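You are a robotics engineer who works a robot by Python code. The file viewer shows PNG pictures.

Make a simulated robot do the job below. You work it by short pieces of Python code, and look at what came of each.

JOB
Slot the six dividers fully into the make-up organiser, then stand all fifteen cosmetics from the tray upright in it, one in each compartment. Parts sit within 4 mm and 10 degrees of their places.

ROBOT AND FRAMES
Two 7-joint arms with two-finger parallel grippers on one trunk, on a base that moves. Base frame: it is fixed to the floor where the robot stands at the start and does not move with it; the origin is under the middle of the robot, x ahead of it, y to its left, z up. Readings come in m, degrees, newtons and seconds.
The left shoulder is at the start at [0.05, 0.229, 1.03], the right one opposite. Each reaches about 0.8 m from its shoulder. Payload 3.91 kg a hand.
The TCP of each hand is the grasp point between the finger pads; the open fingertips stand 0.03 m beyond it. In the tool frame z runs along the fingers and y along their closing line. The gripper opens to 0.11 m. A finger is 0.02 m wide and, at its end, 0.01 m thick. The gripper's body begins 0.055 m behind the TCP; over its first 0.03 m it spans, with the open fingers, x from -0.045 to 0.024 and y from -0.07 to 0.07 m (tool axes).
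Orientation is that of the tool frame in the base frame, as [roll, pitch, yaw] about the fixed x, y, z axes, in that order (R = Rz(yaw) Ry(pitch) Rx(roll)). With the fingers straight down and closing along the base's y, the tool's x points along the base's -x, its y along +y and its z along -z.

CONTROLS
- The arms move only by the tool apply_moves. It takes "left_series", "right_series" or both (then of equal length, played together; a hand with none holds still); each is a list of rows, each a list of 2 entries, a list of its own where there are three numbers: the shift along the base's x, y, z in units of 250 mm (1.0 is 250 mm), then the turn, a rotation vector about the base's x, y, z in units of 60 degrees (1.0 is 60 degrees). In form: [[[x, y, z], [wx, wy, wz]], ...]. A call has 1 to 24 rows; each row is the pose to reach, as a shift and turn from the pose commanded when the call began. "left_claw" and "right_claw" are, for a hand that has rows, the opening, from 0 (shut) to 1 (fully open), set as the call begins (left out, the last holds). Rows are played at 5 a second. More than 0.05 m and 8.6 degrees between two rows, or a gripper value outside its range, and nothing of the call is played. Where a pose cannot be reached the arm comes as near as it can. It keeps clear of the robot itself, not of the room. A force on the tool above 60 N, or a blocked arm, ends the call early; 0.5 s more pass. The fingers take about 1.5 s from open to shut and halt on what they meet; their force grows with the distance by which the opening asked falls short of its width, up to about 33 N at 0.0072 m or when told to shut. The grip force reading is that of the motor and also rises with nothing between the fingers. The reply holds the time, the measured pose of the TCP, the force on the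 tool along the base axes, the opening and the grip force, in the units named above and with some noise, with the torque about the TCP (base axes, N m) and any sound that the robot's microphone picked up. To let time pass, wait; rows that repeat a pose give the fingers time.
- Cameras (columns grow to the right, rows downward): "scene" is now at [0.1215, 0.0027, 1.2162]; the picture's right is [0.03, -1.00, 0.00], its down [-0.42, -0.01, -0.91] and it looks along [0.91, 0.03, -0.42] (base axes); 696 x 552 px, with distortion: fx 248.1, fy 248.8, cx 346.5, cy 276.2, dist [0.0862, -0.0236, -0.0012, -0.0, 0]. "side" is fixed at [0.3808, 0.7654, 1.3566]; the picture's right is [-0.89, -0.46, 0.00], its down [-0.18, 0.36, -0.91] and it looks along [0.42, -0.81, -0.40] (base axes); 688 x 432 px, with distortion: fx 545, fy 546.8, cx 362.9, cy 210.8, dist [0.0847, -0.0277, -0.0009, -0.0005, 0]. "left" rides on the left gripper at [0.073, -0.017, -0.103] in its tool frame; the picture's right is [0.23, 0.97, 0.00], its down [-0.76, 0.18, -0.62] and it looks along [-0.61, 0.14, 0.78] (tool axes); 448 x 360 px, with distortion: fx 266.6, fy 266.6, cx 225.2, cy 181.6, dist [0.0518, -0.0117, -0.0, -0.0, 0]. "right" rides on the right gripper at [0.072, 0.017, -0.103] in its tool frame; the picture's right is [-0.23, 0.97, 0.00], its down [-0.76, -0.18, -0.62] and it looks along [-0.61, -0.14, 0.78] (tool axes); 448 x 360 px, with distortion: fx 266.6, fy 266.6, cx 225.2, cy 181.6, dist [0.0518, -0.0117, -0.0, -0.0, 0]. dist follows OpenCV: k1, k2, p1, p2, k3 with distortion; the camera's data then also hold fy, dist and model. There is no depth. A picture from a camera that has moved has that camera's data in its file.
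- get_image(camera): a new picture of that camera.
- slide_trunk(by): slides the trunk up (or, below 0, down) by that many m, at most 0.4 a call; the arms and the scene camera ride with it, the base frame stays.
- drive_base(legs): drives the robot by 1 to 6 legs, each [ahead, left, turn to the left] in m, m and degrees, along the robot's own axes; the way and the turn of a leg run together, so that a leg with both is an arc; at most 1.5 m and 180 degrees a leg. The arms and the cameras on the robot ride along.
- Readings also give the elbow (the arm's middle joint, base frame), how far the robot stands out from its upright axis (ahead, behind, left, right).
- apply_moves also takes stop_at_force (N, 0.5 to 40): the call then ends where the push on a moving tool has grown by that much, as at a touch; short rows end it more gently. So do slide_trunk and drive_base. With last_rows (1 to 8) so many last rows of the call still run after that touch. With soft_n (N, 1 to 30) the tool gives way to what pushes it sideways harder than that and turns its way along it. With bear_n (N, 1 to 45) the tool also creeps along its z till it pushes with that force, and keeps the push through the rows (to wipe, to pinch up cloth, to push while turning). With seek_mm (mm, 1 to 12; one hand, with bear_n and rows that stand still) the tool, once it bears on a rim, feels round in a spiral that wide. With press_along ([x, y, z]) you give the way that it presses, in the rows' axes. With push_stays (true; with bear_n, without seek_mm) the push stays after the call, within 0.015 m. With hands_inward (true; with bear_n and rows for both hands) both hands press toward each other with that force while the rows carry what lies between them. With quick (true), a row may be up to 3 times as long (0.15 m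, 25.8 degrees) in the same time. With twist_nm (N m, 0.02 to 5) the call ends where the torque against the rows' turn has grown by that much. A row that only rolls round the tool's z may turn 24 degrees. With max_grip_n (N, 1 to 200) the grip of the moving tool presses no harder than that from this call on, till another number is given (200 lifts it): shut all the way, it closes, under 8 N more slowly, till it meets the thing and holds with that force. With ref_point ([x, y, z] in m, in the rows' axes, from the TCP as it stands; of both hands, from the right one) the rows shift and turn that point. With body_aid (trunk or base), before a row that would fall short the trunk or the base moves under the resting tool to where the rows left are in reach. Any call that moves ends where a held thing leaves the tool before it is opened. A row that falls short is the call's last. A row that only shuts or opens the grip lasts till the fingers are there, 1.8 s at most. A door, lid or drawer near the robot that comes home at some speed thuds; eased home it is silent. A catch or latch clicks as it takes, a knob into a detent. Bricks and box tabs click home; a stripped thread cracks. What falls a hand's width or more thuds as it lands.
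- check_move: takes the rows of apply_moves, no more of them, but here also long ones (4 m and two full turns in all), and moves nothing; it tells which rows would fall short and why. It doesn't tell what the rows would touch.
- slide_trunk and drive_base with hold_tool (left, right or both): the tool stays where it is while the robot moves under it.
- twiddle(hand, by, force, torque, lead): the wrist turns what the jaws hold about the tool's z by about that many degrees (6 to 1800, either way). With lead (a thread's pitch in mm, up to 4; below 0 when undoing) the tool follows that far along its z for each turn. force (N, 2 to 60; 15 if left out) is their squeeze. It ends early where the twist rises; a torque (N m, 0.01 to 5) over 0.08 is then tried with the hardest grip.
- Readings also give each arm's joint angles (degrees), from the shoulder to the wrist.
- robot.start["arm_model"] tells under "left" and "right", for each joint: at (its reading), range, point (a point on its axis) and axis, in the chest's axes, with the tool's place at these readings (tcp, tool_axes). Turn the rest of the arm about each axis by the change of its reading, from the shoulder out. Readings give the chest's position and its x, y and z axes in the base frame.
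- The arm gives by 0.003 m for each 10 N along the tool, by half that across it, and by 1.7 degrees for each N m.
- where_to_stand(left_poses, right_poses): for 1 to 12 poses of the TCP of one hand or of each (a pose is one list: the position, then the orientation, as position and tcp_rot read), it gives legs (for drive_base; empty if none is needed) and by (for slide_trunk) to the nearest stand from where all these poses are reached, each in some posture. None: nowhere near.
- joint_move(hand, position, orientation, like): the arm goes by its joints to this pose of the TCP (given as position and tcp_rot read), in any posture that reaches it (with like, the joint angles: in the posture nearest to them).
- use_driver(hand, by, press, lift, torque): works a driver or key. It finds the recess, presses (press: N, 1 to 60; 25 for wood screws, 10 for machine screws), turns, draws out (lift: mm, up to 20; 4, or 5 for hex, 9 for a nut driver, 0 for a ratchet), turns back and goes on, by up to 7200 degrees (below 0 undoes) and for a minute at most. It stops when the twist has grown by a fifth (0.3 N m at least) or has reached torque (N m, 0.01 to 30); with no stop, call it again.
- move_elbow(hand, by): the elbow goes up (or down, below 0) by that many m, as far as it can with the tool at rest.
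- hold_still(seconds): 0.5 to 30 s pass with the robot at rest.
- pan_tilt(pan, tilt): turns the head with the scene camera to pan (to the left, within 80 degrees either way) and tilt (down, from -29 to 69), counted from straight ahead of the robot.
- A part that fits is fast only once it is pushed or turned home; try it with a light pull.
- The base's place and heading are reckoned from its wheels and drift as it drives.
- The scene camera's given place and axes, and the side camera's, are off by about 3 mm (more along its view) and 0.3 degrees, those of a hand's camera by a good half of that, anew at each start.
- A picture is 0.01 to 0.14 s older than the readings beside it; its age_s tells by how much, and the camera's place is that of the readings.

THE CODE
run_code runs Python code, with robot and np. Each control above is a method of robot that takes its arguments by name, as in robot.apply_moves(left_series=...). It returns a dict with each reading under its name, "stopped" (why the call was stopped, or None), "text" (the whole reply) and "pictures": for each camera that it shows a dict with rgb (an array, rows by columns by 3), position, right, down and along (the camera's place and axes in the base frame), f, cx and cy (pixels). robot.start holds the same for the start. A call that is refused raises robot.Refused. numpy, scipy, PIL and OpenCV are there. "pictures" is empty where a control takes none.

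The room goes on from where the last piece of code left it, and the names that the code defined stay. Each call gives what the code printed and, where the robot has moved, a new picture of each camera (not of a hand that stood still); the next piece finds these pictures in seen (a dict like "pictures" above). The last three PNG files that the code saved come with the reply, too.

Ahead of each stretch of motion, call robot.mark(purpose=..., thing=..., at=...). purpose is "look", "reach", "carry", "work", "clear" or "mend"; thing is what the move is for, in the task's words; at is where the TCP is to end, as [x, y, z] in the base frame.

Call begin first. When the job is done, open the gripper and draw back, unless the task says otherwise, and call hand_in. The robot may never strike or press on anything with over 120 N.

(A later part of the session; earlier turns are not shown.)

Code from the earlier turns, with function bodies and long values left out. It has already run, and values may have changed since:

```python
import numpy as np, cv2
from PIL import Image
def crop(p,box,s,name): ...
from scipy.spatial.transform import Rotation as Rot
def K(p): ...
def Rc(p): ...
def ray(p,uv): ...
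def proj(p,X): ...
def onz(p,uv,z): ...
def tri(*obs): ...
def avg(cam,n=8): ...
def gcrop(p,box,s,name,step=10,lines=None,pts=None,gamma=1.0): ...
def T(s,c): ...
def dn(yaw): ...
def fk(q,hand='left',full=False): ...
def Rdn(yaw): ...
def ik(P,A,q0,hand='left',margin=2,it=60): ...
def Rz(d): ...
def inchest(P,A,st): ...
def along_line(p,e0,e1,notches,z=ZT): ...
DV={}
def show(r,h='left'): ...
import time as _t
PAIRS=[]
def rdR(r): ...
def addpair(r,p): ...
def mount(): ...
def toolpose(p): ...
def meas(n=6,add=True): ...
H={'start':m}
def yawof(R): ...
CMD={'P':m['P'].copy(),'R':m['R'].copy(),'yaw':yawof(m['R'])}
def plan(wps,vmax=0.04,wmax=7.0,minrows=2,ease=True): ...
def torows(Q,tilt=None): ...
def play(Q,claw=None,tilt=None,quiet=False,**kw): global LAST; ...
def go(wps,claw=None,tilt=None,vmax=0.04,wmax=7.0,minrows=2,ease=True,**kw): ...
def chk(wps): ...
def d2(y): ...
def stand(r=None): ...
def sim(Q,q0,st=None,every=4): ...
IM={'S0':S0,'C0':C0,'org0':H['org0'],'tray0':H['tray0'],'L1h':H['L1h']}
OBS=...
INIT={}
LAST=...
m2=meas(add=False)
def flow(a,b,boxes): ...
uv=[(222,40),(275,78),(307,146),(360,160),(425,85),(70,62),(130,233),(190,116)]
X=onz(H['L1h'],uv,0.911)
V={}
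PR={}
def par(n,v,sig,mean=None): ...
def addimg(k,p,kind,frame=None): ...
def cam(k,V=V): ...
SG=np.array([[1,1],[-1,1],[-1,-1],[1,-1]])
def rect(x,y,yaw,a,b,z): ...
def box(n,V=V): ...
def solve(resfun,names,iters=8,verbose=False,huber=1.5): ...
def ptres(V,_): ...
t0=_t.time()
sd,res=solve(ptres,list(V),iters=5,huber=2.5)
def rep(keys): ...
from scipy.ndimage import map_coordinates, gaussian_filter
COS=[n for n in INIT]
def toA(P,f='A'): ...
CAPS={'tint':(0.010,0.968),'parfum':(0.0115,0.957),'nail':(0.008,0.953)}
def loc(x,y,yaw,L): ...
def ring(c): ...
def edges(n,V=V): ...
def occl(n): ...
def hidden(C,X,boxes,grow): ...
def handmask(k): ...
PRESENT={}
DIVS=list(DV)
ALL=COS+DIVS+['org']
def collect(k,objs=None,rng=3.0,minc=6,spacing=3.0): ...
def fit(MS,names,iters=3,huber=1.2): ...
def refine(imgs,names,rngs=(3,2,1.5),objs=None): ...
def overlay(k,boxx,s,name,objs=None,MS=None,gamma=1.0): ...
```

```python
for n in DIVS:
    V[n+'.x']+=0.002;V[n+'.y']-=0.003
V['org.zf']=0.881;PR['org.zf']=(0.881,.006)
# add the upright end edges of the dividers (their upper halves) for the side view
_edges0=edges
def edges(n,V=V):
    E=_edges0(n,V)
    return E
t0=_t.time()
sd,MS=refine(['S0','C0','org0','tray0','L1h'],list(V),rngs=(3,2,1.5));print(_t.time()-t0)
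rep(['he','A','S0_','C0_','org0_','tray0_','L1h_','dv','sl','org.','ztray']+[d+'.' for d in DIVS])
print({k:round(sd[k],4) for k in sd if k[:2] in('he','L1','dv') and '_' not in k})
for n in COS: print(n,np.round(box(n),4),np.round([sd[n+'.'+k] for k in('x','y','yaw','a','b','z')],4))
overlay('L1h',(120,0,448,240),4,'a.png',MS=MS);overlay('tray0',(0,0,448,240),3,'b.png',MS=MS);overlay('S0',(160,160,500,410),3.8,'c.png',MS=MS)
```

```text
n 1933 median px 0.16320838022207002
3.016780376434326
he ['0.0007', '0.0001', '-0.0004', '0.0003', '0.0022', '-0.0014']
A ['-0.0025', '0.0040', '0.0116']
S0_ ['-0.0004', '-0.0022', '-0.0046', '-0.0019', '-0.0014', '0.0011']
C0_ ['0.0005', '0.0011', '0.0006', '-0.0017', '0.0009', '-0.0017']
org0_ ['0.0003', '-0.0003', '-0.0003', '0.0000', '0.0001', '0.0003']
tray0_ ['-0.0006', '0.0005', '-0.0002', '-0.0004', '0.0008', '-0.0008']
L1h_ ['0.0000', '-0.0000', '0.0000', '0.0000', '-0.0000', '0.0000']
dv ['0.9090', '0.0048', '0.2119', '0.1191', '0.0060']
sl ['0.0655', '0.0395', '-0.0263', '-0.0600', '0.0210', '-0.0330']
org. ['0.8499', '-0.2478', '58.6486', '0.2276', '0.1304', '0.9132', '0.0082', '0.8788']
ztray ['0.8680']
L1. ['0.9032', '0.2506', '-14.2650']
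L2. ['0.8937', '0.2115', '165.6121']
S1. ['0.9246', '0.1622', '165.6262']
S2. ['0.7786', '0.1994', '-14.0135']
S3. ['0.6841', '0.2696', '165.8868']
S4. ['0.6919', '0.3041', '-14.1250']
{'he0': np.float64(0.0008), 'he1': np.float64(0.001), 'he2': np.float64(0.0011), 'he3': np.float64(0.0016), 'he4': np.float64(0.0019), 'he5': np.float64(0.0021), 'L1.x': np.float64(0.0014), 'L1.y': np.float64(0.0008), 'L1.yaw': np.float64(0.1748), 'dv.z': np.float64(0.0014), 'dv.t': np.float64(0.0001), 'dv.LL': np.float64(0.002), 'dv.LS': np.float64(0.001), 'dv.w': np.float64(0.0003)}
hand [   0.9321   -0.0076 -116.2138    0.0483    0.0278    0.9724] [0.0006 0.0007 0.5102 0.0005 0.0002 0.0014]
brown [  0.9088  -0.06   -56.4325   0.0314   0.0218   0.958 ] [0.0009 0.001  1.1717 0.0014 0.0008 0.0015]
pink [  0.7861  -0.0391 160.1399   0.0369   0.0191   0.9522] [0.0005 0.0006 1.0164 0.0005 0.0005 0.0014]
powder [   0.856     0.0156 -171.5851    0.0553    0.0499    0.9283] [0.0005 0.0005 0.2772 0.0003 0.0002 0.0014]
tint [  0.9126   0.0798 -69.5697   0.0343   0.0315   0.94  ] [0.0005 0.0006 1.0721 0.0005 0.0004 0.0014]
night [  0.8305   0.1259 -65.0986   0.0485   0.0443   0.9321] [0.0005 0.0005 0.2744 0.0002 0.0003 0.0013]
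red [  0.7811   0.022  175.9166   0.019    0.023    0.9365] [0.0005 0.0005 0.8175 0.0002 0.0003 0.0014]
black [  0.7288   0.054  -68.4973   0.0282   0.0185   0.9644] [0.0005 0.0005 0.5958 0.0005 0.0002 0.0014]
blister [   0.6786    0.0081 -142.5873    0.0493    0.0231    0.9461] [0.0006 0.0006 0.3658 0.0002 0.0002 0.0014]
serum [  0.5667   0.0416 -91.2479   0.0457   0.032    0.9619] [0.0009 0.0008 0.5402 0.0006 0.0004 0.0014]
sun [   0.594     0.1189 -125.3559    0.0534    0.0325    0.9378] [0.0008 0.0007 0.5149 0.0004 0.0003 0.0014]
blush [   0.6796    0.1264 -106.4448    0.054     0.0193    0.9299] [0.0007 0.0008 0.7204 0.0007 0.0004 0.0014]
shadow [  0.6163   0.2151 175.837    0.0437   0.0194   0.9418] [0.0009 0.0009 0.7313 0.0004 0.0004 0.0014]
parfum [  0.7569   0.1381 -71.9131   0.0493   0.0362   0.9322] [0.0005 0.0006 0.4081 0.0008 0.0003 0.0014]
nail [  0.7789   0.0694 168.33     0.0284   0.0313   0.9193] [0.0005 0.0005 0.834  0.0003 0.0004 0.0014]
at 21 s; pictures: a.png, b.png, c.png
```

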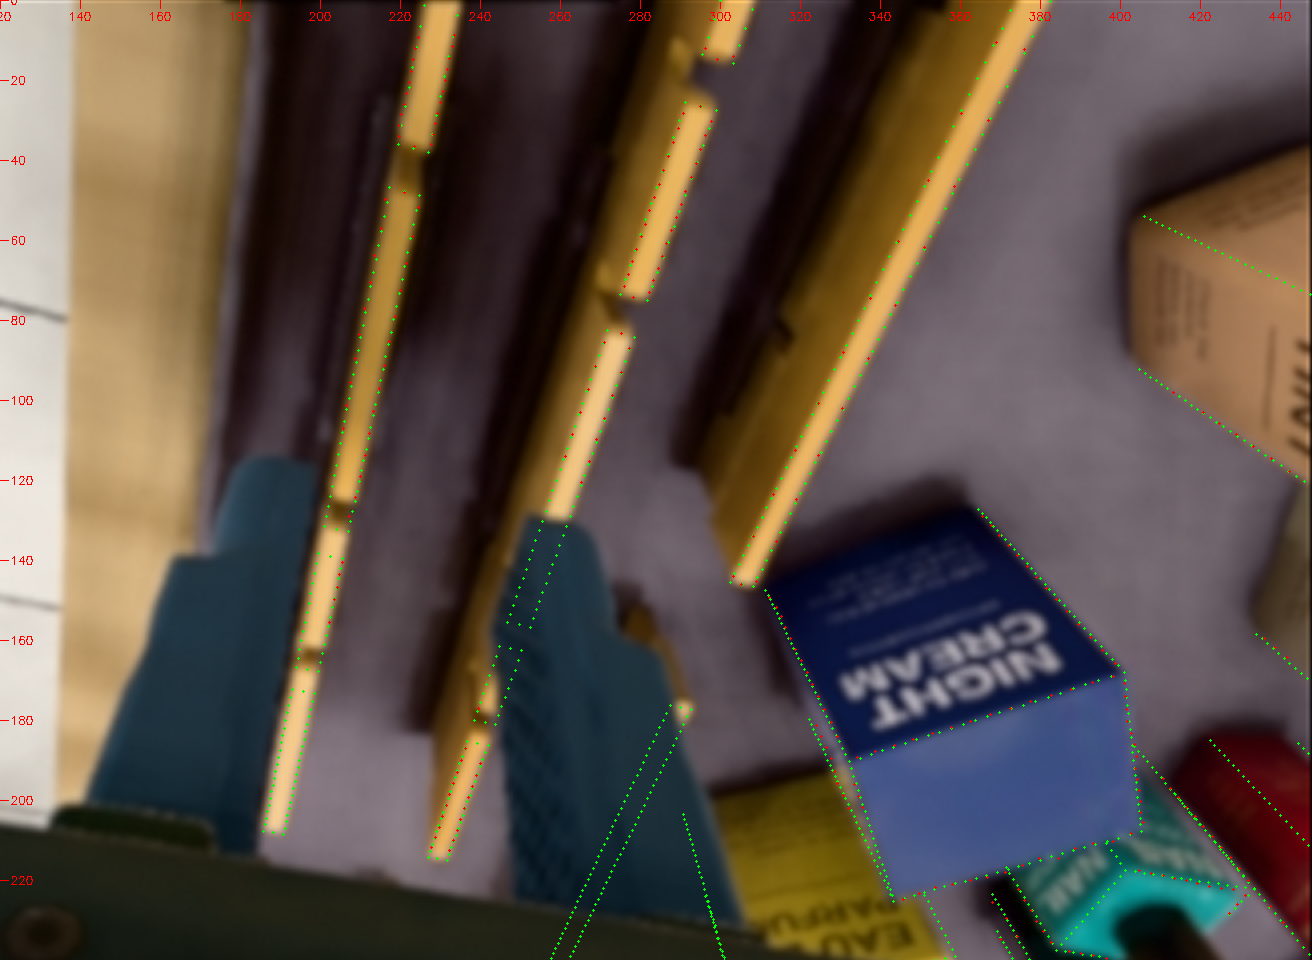

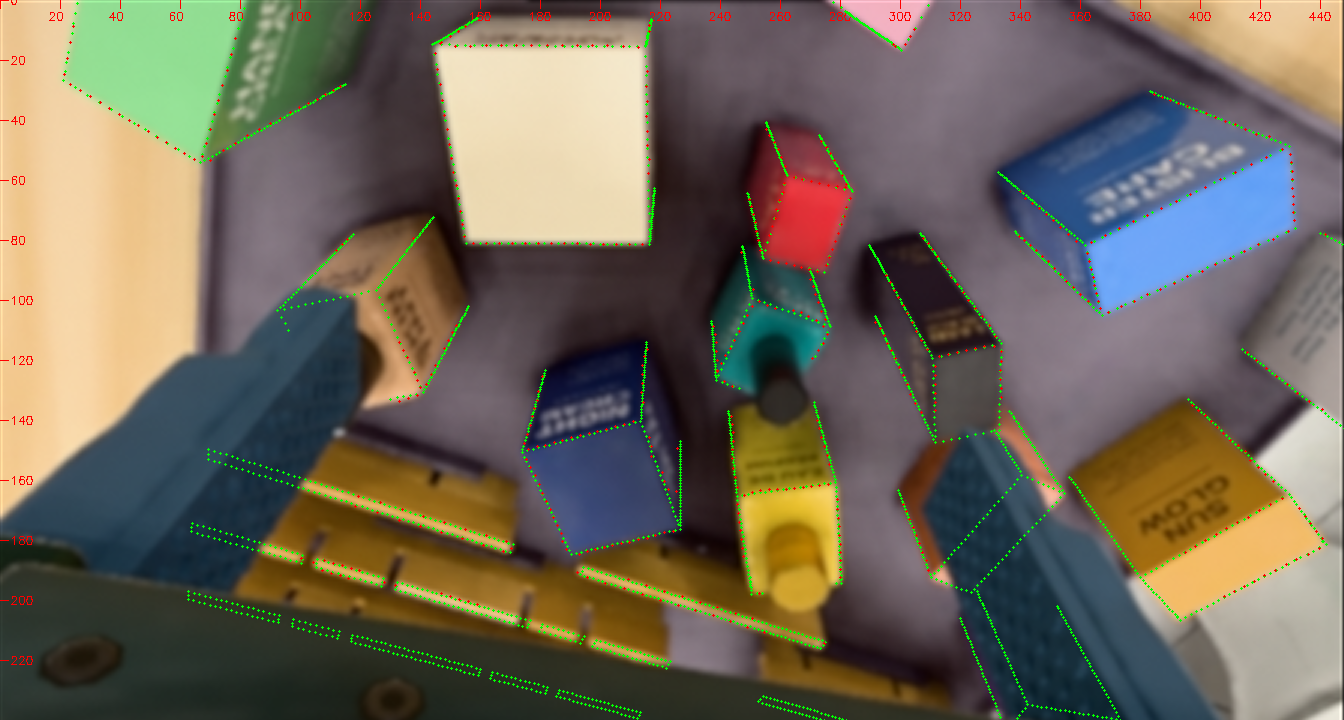

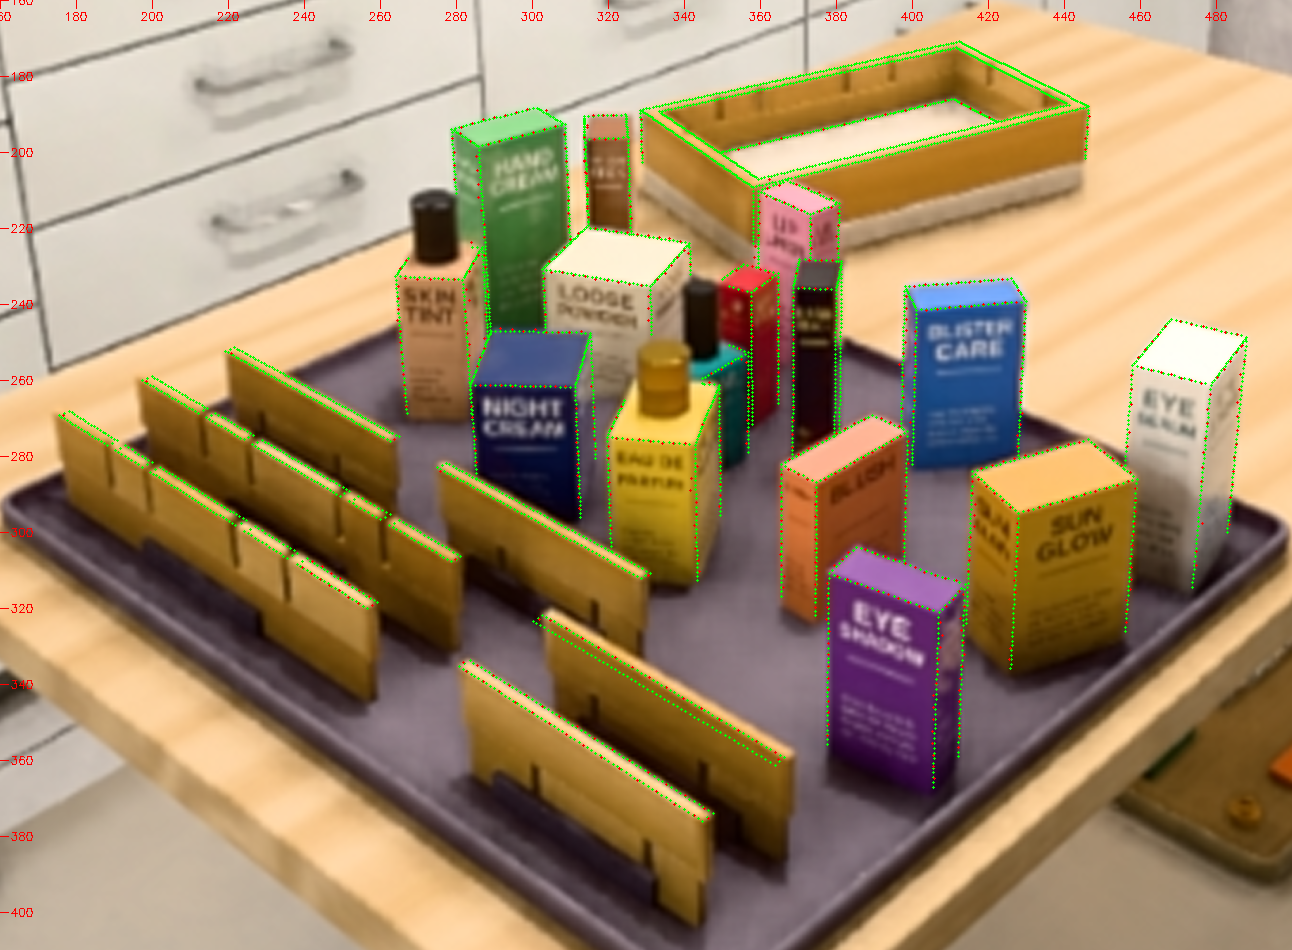

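```python
def ortho(k,x,y,yaw,z,ext,res=0.0002,name=None,lines=None,gamma=1.0):
    c=cam(k) if isinstance(k,str) else k
    a=np.arange(ext[0],ext[1],res);b=np.arange(ext[3],ext[2],-res);A,B=np.meshgrid(a,b)
    X=loc(x,y,yaw,np.stack([A,B,np.full_like(A,z)],-1)).reshape(-1,3);u=proj(c,X).astype(np.float32)
    d=X-c['position'];bad=(d@c['along'])/np.linalg.norm(d,axis=1)<0.55;u[bad]=-10
    im=cv2.remap(c['rgb'],u[:,0].reshape(A.shape),u[:,1].reshape(A.shape),cv2.INTER_CUBIC)
    if gamma!=1: im=(255*(im/255.)**gamma).astype(np.uint8)
    px=lambda p:(int(round((p[0]-ext[0])/res)),int(round((ext[3]-p[1])/res)))
    for t in range(int(np.ceil(ext[0]*100)),int(ext[1]*100)+1):
        q=px((t/100,ext[3]));cv2.line(im,q,(q[0],8),(255,0,0),1);cv2.putText(im,str(t*10),(q[0]-12,20),0,0.38,(255,0,0),1)
    for t in range(int(np.ceil(ext[2]*100)),int(ext[3]*100)+1):
        q=px((ext[0],t/100));cv2.line(im,q,(8,q[1]),(255,0,0),1);cv2.putText(im,str(t*10),(10,q[1]+4),0,0.38,(255,0,0),1)
    for L in lines or []: cv2.polylines(im,[np.array([px(p) for p in L],np.int32)],False,(0,255,0),1)
    if name: Image.fromarray(im).save(name)
    return im
def profile(k,P0,P1,half=0.0008,step=0.0001):
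    c=cam(k) if isinstance(k,str) else k
    P0=np.array(P0);P1=np.array(P1);L=np.linalg.norm(P1-P0);d=(P1-P0)/L;n=np.cross(d,[0,0,1]);s=np.arange(0,L,step);o=0
    for h in np.linspace(-half,half,5):
        u=proj(c,P0+s[:,None]*d+h*n);o=o+np.stack([map_coordinates(c['rgb'][...,ch].astype(float),[u[:,1],u[:,0]],order=3,mode='nearest') for ch in range(3)],-1)/5
    return s,o
def steps(s,o,thr=12):
    g=gaussian_filter(o.mean(1),3);d=np.gradient(g)*10
    from scipy.signal import find_peaks
    j,_=find_peaks(np.abs(d),height=thr,distance=8);return [(s[i],d[i]) for i in j]
for n in('L1','L2'):
    f=lambda a,b=0:loc(V[n+'.x'],V[n+'.y'],V[n+'.yaw'],[a,b,V['dv.z']])
    for k in('L1h','tray0'):
        s,o=profile(k,f(-.12),f(.12));print(n,k,[(round((a-.12)*1000,1),int(b)) for a,b in steps(s,o)])
ortho('L1h',V['L1.x'],V['L1.y'],V['L1.yaw'],V['dv.z'],(-.12,.09,-.095,.015),0.00017,'a.png')
ortho('org0',*box('org')[:3],V['org.z'],(-.125,.125,-.075,.075),0.00019,'b.png')
```

```text
L1 L1h [(np.float64(-115.4), 16), (np.float64(-105.6), 23), (np.float64(-55.9), -27), (np.float64(-51.3), 48), (np.float64(-23.2), -34), (np.float64(-17.2), 55), (np.float64(36.3), -29), (np.float64(43.0), 45), (np.float64(60.9), -79)]
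L1 tray0 []
L2 L1h [(np.float64(-74.9), 22), (np.float64(-63.5), -48), (np.float64(-58.4), 29), (np.float64(-56.9), 45), (np.float64(-29.3), -58), (np.float64(-23.1), 41), (np.float64(12.1), -60), (np.float64(53.3), 16), (np.float64(60.0), -35), (np.float64(65.9), 29), (np.float64(106.0), -20), (np.float64(117.1), -25)]
L2 tray0 [(np.float64(-79.6), 37), (np.float64(-63.0), -30), (np.float64(-58.4), 38), (np.float64(-28.2), -36), (np.float64(-24.0), 41), (np.float64(31.9), -43), (np.float64(35.3), 31), (np.float64(60.1), -26), (np.float64(65.3), 26)]
at 21 s; pictures: a.png, b.png
```

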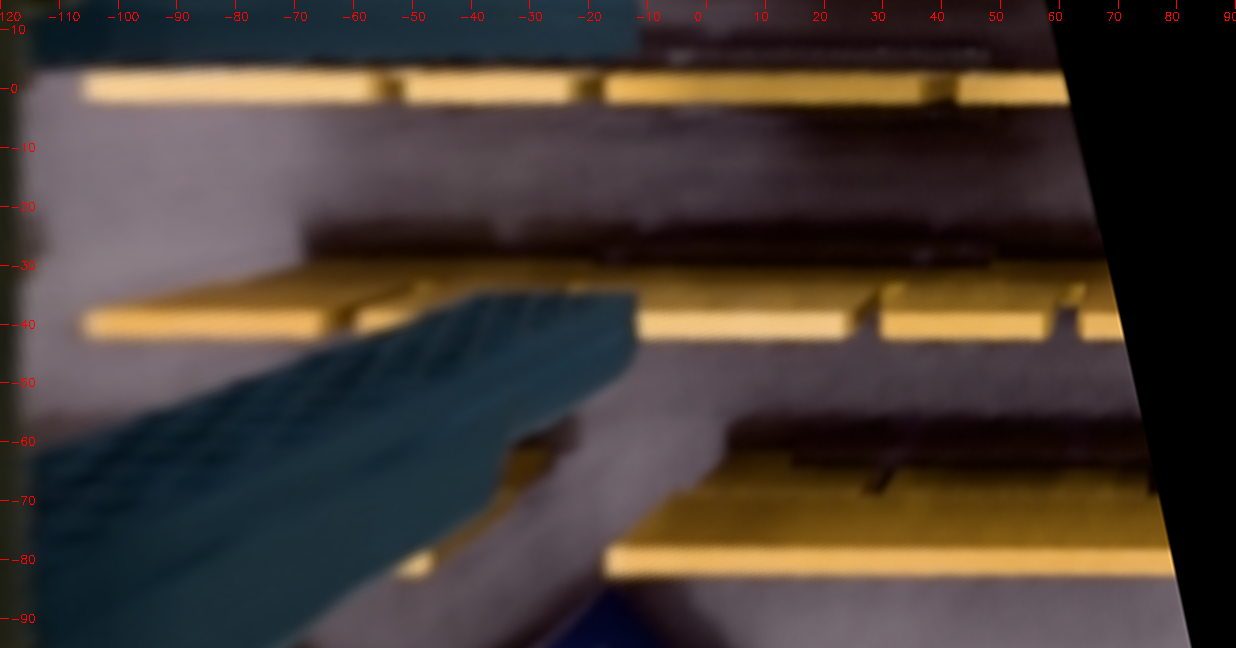

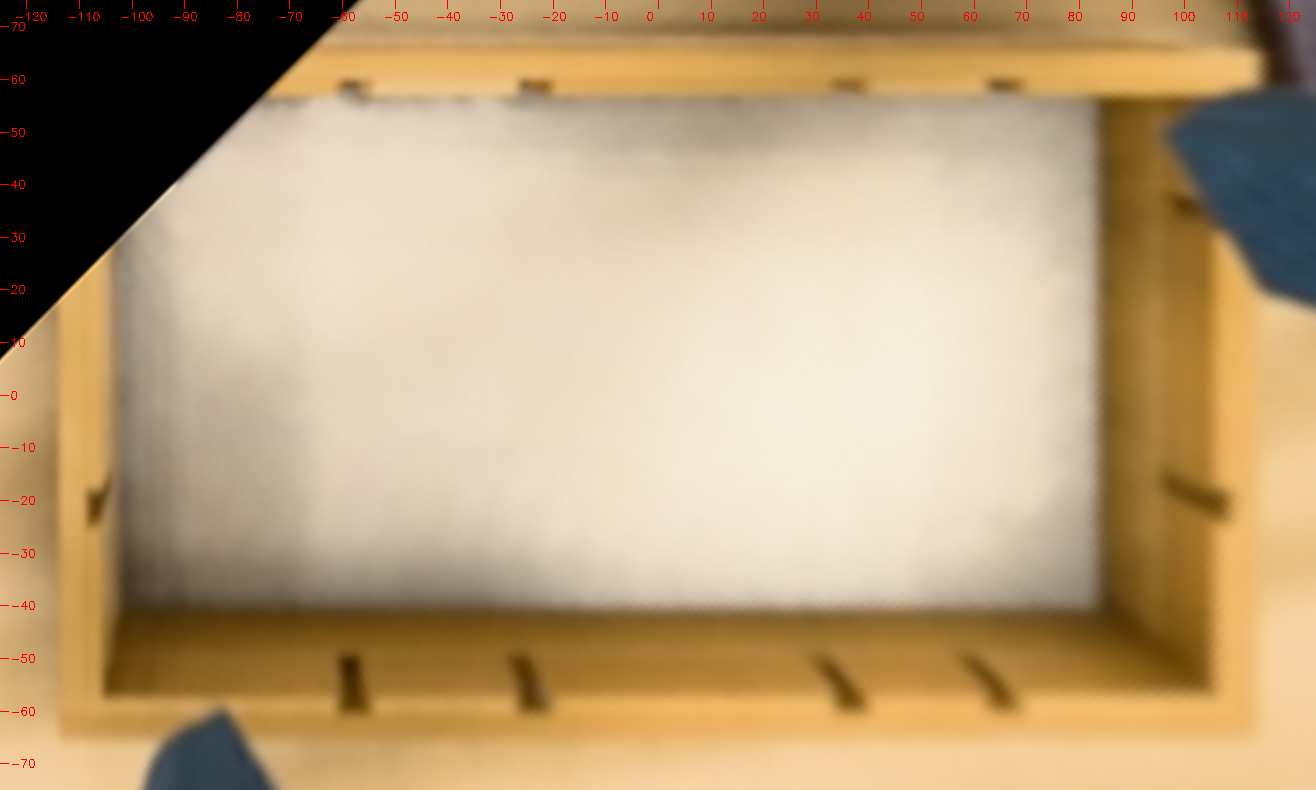

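```python
for i,s in enumerate([.0655,.0363,-.0233,-.0575]): par('sl.a%d'%i,s,.001)
par('sl.f0',.0212,.001);par('sl.f1',-.0350,.002);par('dv.LL',.2165,.001);par('org.sw',.0062,.001)
for n,s in(('L1',.0033),('L2',-.0028)):
    c=loc(V[n+'.x'],V[n+'.y'],V[n+'.yaw'],[s,0,0]);V[n+'.x'],V[n+'.y']=c[:2]
V['S3.y']-=0.004
def edges(n,V=V):
    E=_edges0(n,V)
    if n=='org':
        x,y,yaw,a,b,z=box(n,V);ha=a/2-V['org.w'];hb=b/2-V['org.w'];S=[];w=V['org.sw']/2
        for sg in(1,-1):
            for e in(w,-w):
                for i in range(4): s=V['sl.a%d'%i]+e;S.append([(s,sg*hb,z),(s,sg*(hb+.0034),z)])
                for i in range(2): s=-V['sl.f%d'%i]+e;S.append([(sg*ha,s,z),(sg*(ha+.0034),s,z)])
        E=np.concatenate([E,loc(x,y,yaw,S)])
    return E
sd,MS=refine(['S0','C0','org0','tray0','L1h'],list(V),rngs=(2,1.5,1.5))
rep(['he','A','dv','sl','org.']+[d+'.' for d in DIVS])
def sync(p):
    CMD.update(P=p['P'].copy(),R=p['R'].copy(),yaw=CMD['yaw']+(yawof(p['R'])-CMD['yaw']+180)%360-180)
def lean(R): return Rot.from_matrix(Rdn(yawof(R)).T@R).as_rotvec(degrees=True)
def still(k=None,pres=None,dosync=True):
    global LAST
    LAST=robot.hold_still(seconds=0.5);p=meas();p['still']=True
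    p['F']=np.array(LAST['left_wrist_force']);p['T']=np.array(LAST['left_ft_torque'])
    print('still',p['P'],'yaw %.2f'%yawof(p['R']),'lean',np.round(lean(p['R'])[:2],2),'cmd',CMD['P'],'%.2f'%CMD['yaw'],'F',p['F'],'T',p['T'],'open',p['open'])
    if dosync: sync(p)
    if k: addimg(k,p,'hand');PRESENT[k]=list(pres if pres is not None else NOW)
    return p
NOW=list(ALL)
sync(m2)
G=np.array([V['L1.x'],V['L1.y'],V['dv.z']+0.008]);gy=V['L1.yaw']+180
print(G,gy)
robot.mark(purpose='reach',thing='first long divider',at=G.tolist())
r=go([(G+[0,0,0.04],gy),(G,gy)],vmax=0.02)
p=still('L1g')
overlay('L1g',(120,0,448,240),4,'a.png')
```

```text
n 2017 median px 0.16594430867537113
he ['0.0009', '0.0001', '-0.0005', '-0.0000', '0.0023', '-0.0016']
A ['-0.0018', '0.0037', '0.0117']
dv ['0.9091', '0.0048', '0.2168', '0.1206', '0.0061']
sl ['0.0655', '0.0364', '-0.0236', '-0.0576', '0.0214', '-0.0350']
org. ['0.8499', '-0.2476', '58.6173', '0.2275', '0.1304', '0.9132', '0.0082', '0.8788', '0.0061']
L1. ['0.9062', '0.2497', '-14.2447']
L2. ['0.8961', '0.2107', '165.6312']
S1. ['0.9253', '0.1619', '165.7108']
S2. ['0.7794', '0.1988', '-14.2270']
S3. ['0.6827', '0.2648', '165.8425']
S4. ['0.6922', '0.3038', '-14.0912']
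[0.9062 0.2497 0.9171] 165.75525510200904
t 22.3 stop None | pos [0.9053 0.2496 0.9178] rot [-180.0, -0.1, -14.2] F [0.8, -0.1, -0.3] T [0.02, 0.0, -0.01] open 0.0279 gf 0.1 q [93.3, 130.9, -99.8, 61.2, -88.5, 82.4, -9.1]
still [0.9056 0.2495 0.9185] yaw 165.85 lean [0.06 0.03] cmd [0.9062 0.2497 0.9171] 165.76 F [-0.2  0.2 -0.4] T [0.01 0.   0.02] open 0.0279
at 23 s; pictures: scene, left, side, a.png
```

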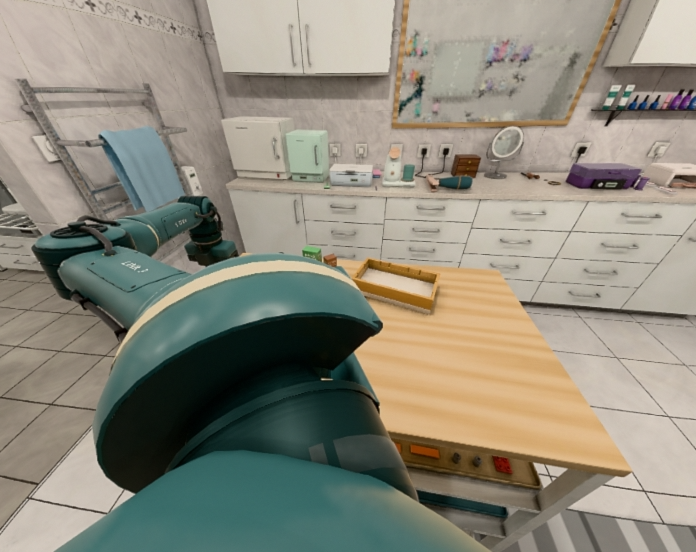

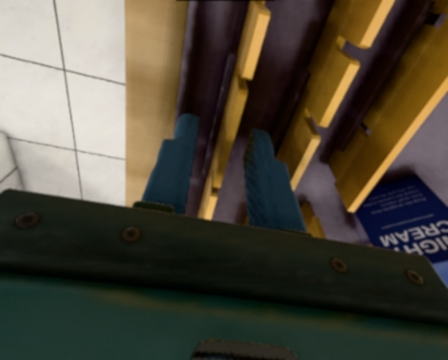

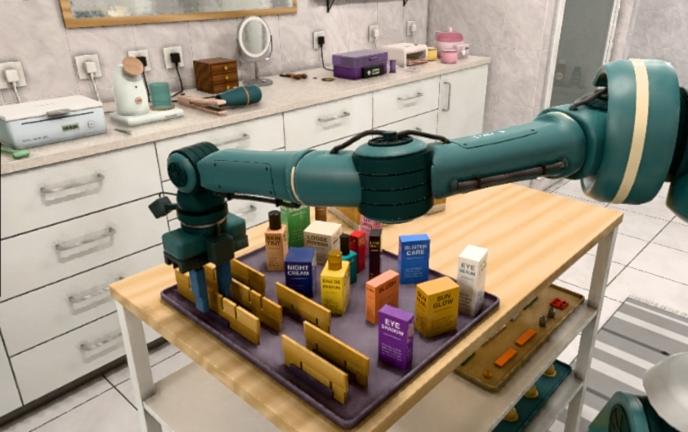

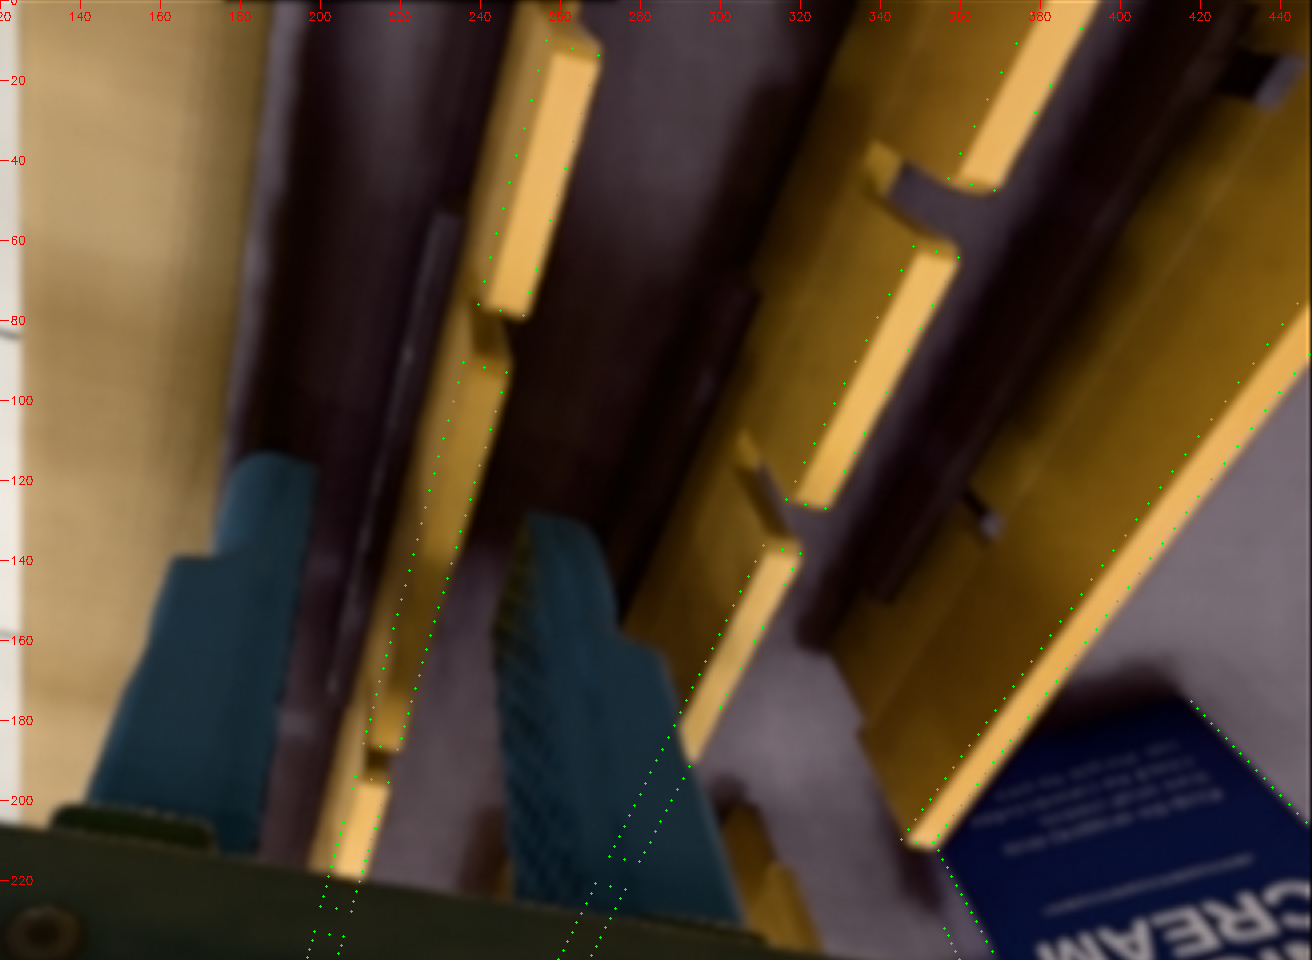

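```python
sd,MS=refine(['S0','C0','org0','tray0','L1h','L1g'],list(V),rngs=(2,1.5))
rep(['he','A','dv','sl','org.','L1.'])
print('divider in tool',p['R'].T@(np.array([V['L1.x'],V['L1.y'],V['dv.z']])-p['P']))
def grip(o,**kw): return play([np.r_[CMD['P'],CMD['yaw']]],claw=o,tilt=lean(CMD['R']),**kw)
r=grip(0)
p=still('L1c',dosync=False)
overlay('L1c',(120,0,448,240),4,'a.png')
```

```text
n 2144 median px 0.15881278464961746
he ['0.0009', '0.0001', '-0.0002', '-0.0006', '0.0032', '-0.0012']
A ['-0.0010', '0.0032', '0.0116']
dv ['0.9095', '0.0045', '0.2166', '0.1204', '0.0065']
sl ['0.0652', '0.0363', '-0.0237', '-0.0575', '0.0213', '-0.0350']
org. ['0.8498', '-0.2471', '58.6149', '0.2270', '0.1301', '0.9136', '0.0082', '0.8792', '0.0061']
L1. ['0.9060', '0.2492', '-14.2644']
divider in tool [0.0004 0.0002 0.0089]
t 23.5 stop None | pos [0.9052 0.2491 0.9182] rot [179.9, -0.1, -14.2] F [-0.1, -1.6, 0.5] T [-0.12, 0.05, 0.0] open 0.0029 gf 33.3 q [93.3, 130.9, -99.8, 61.2, -88.4, 82.5, -9.1]
still [0.9054 0.249  0.9184] yaw 165.82 lean [-0.09  0.03] cmd [0.9056 0.2495 0.9185] 165.85 F [-0.8 -1.2  0.7] T [-0.06  0.04 -0.03] open 0.0029
at 24 s; pictures: scene, left, side, a.png
```

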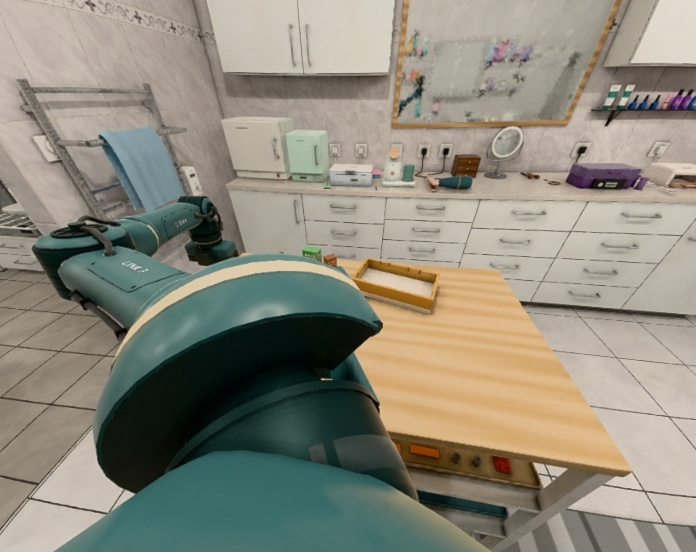

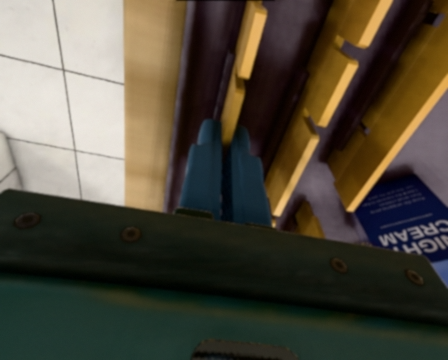

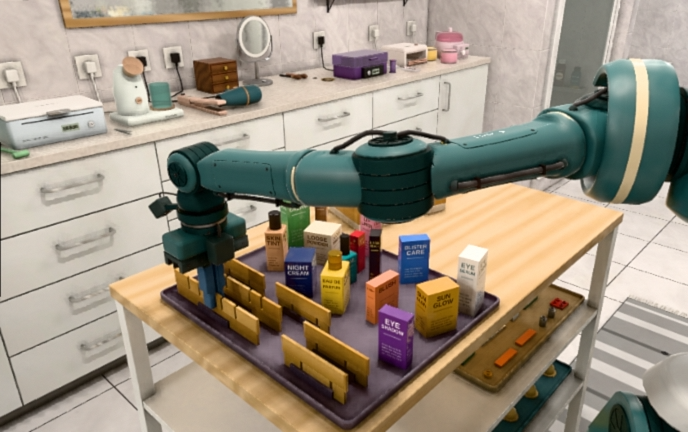

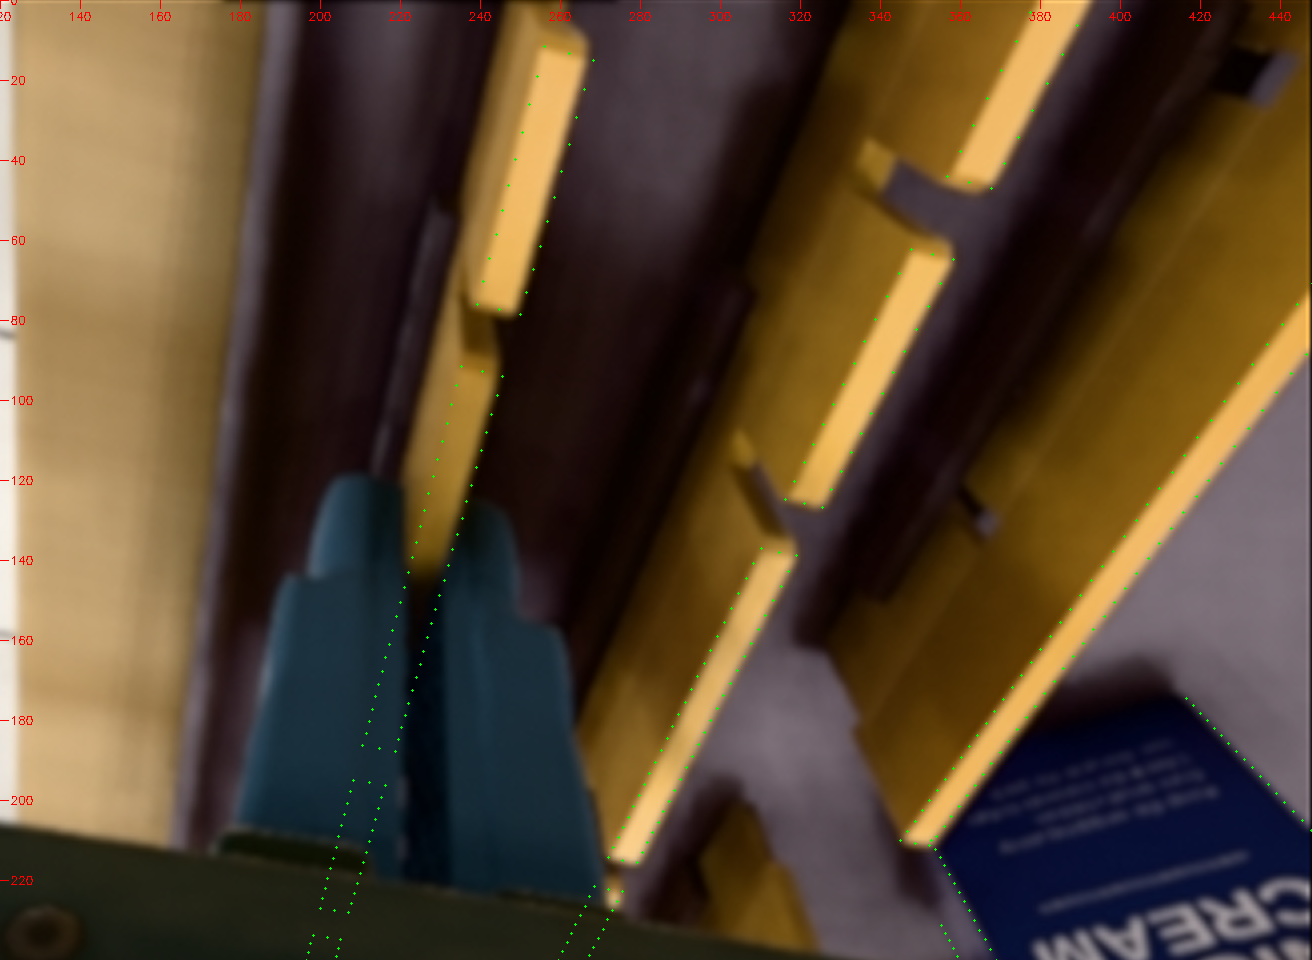

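```python
def O(a,b,z): return loc(V['org.x'],V['org.y'],V['org.yaw'],[a,b,z])
HELD=p['R'].T@(np.array([V['L1.x'],V['L1.y'],V['dv.z']])-p['P']);print(HELD)
NOW.remove('L1')
G=CMD['P'].copy();py=V['org.yaw']+180
Hv=O(0,-V['sl.f0'],0.995)
wp=[(G+[0,0,0.035],CMD['yaw']),(G+[0,-0.02,0.115],CMD['yaw']+6),([0.885,0.06,1.06],200),([0.87,-0.17,1.05],py-6),(Hv,py)]
chk(wp)
robot.mark(purpose='carry',thing='first long divider',at=O(0,-V['sl.f0'],0.931).tolist())
r=go(wp,vmax=0.035)
p=still('L1o')
overlay('L1o',(0,0,448,250),3,'a.png')
```

```text
[ 0.0005 -0.0004  0.0089]
17 every row is in reach
t 28.2 stop None | pos [ 0.8694 -0.2588  0.9932] rot [180.0, 0.3, 58.1] F [-0.6, 0.6, -0.5] T [0.01, -0.02, 0.0] open 0.0029 gf 33.2 q [66.2, 75.4, -53.5, 68.0, -100.3, 99.9, 122.8]
still [ 0.8709 -0.2594  0.9932] yaw -121.88 lean [-0.14 -0.34] cmd [ 0.868  -0.2582  0.995 ] 238.61 F [-0.4  0.3 -0.7] T [ 0.01 -0.02  0.02] open 0.0029
at 29 s; pictures: scene, left, side, a.png
```

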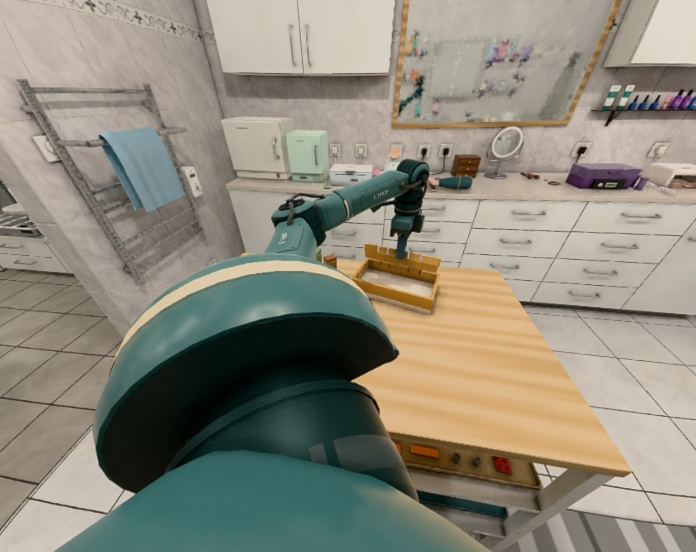

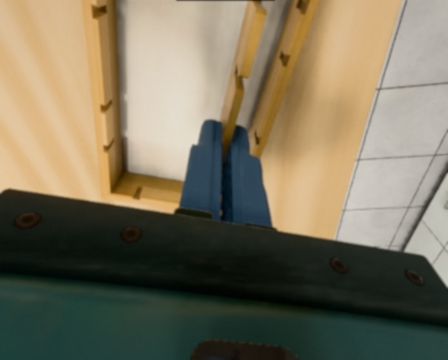

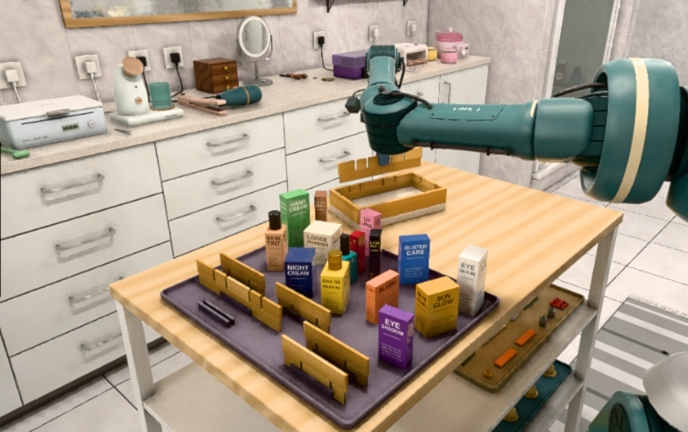

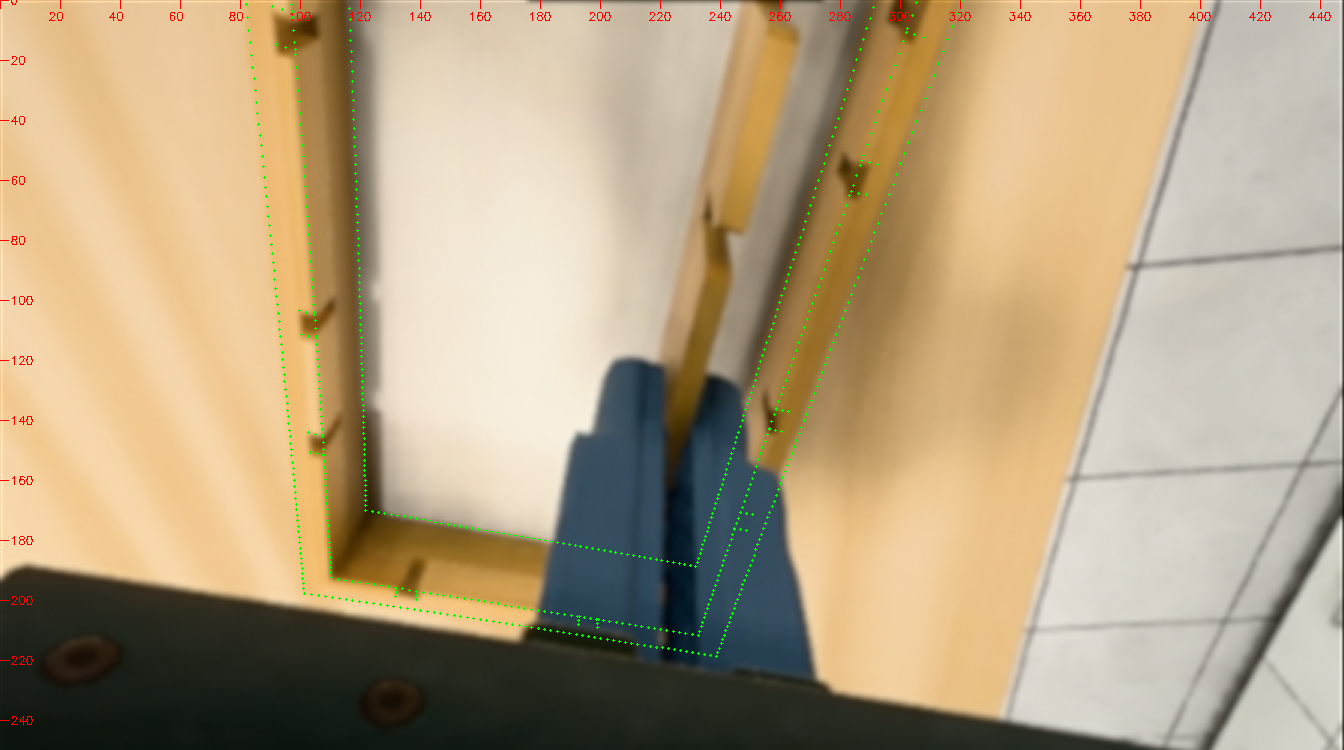

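```python
def heldmask(k,hx,hy,z0,z1,cx=0.0):
    p=IM[k];c=cam(k);M=np.zeros((360,448),np.uint8)
    L=np.array([(np.clip(cx+x,-0.2,0.068),y,z) for x in(-hx,hx) for y in(-hy,hy) for z in(z0,z1)])
    q=proj(c,p['P']+L@p['R'].T);cv2.fillConvexPoly(M,cv2.convexHull(q.astype(np.int32)),1);p['mask']=M
heldmask('L1o',0.108,0.0025,0.009,0.053)
IMGS=['S0','C0','org0','tray0','L1h','L1g','L1o']
sd,MS=refine(IMGS,list(V),rngs=(3,2,1.5))
rep(['he','A','dv','sl','org.','org0_','tray0_','L1o_','L1.'])
overlay('L1o',(60,0,340,230),4.5,'a.png',MS=MS)
S1=avg('side');addimg('sL1o',S1,'side2','A')
def heldlines(p,L,t=0.004,off=None):
    off=HELD if off is None else off
    pts=[(L/2,0,0),(-L/2,0,0),(-L/2,0,.022),(-L/2+.003,0,.022),(-L/2+.003,0,.043),(L/2-.003,0,.043),(L/2-.003,0,.022),(L/2,0,.022),(L/2,0,0)]
    return p['P']+(np.array(pts)+off)@p['R'].T
gcrop(cam('sL1o'),(320,135,460,235),9,'b.png',lines=[heldlines(p,V['dv.LL'])]+[e for e in edges('org')[4:8]])
```

```text
n 2159 median px 0.15751452257413875
he ['0.0014', '-0.0002', '-0.0005', '-0.0005', '0.0019', '0.0001']
A ['-0.0006', '0.0031', '0.0102']
dv ['0.9093', '0.0045', '0.2165', '0.1202', '0.0065']
sl ['0.0652', '0.0363', '-0.0236', '-0.0575', '0.0213', '-0.0350']
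org. ['0.8492', '-0.2473', '58.5337', '0.2270', '0.1300', '0.9131', '0.0081', '0.8786', '0.0064']
org0_ ['0.0002', '-0.0009', '0.0002', '0.0004', '0.0003', '0.0003']
tray0_ ['-0.0008', '0.0002', '0.0002', '-0.0004', '0.0000', '-0.0013']
L1o_ ['0.0000', '0.0000', '-0.0000', '-0.0000', '-0.0000', '-0.0000']
L1. ['0.9063', '0.2489', '-14.3993']
at 29 s; pictures: a.png, b.png
```

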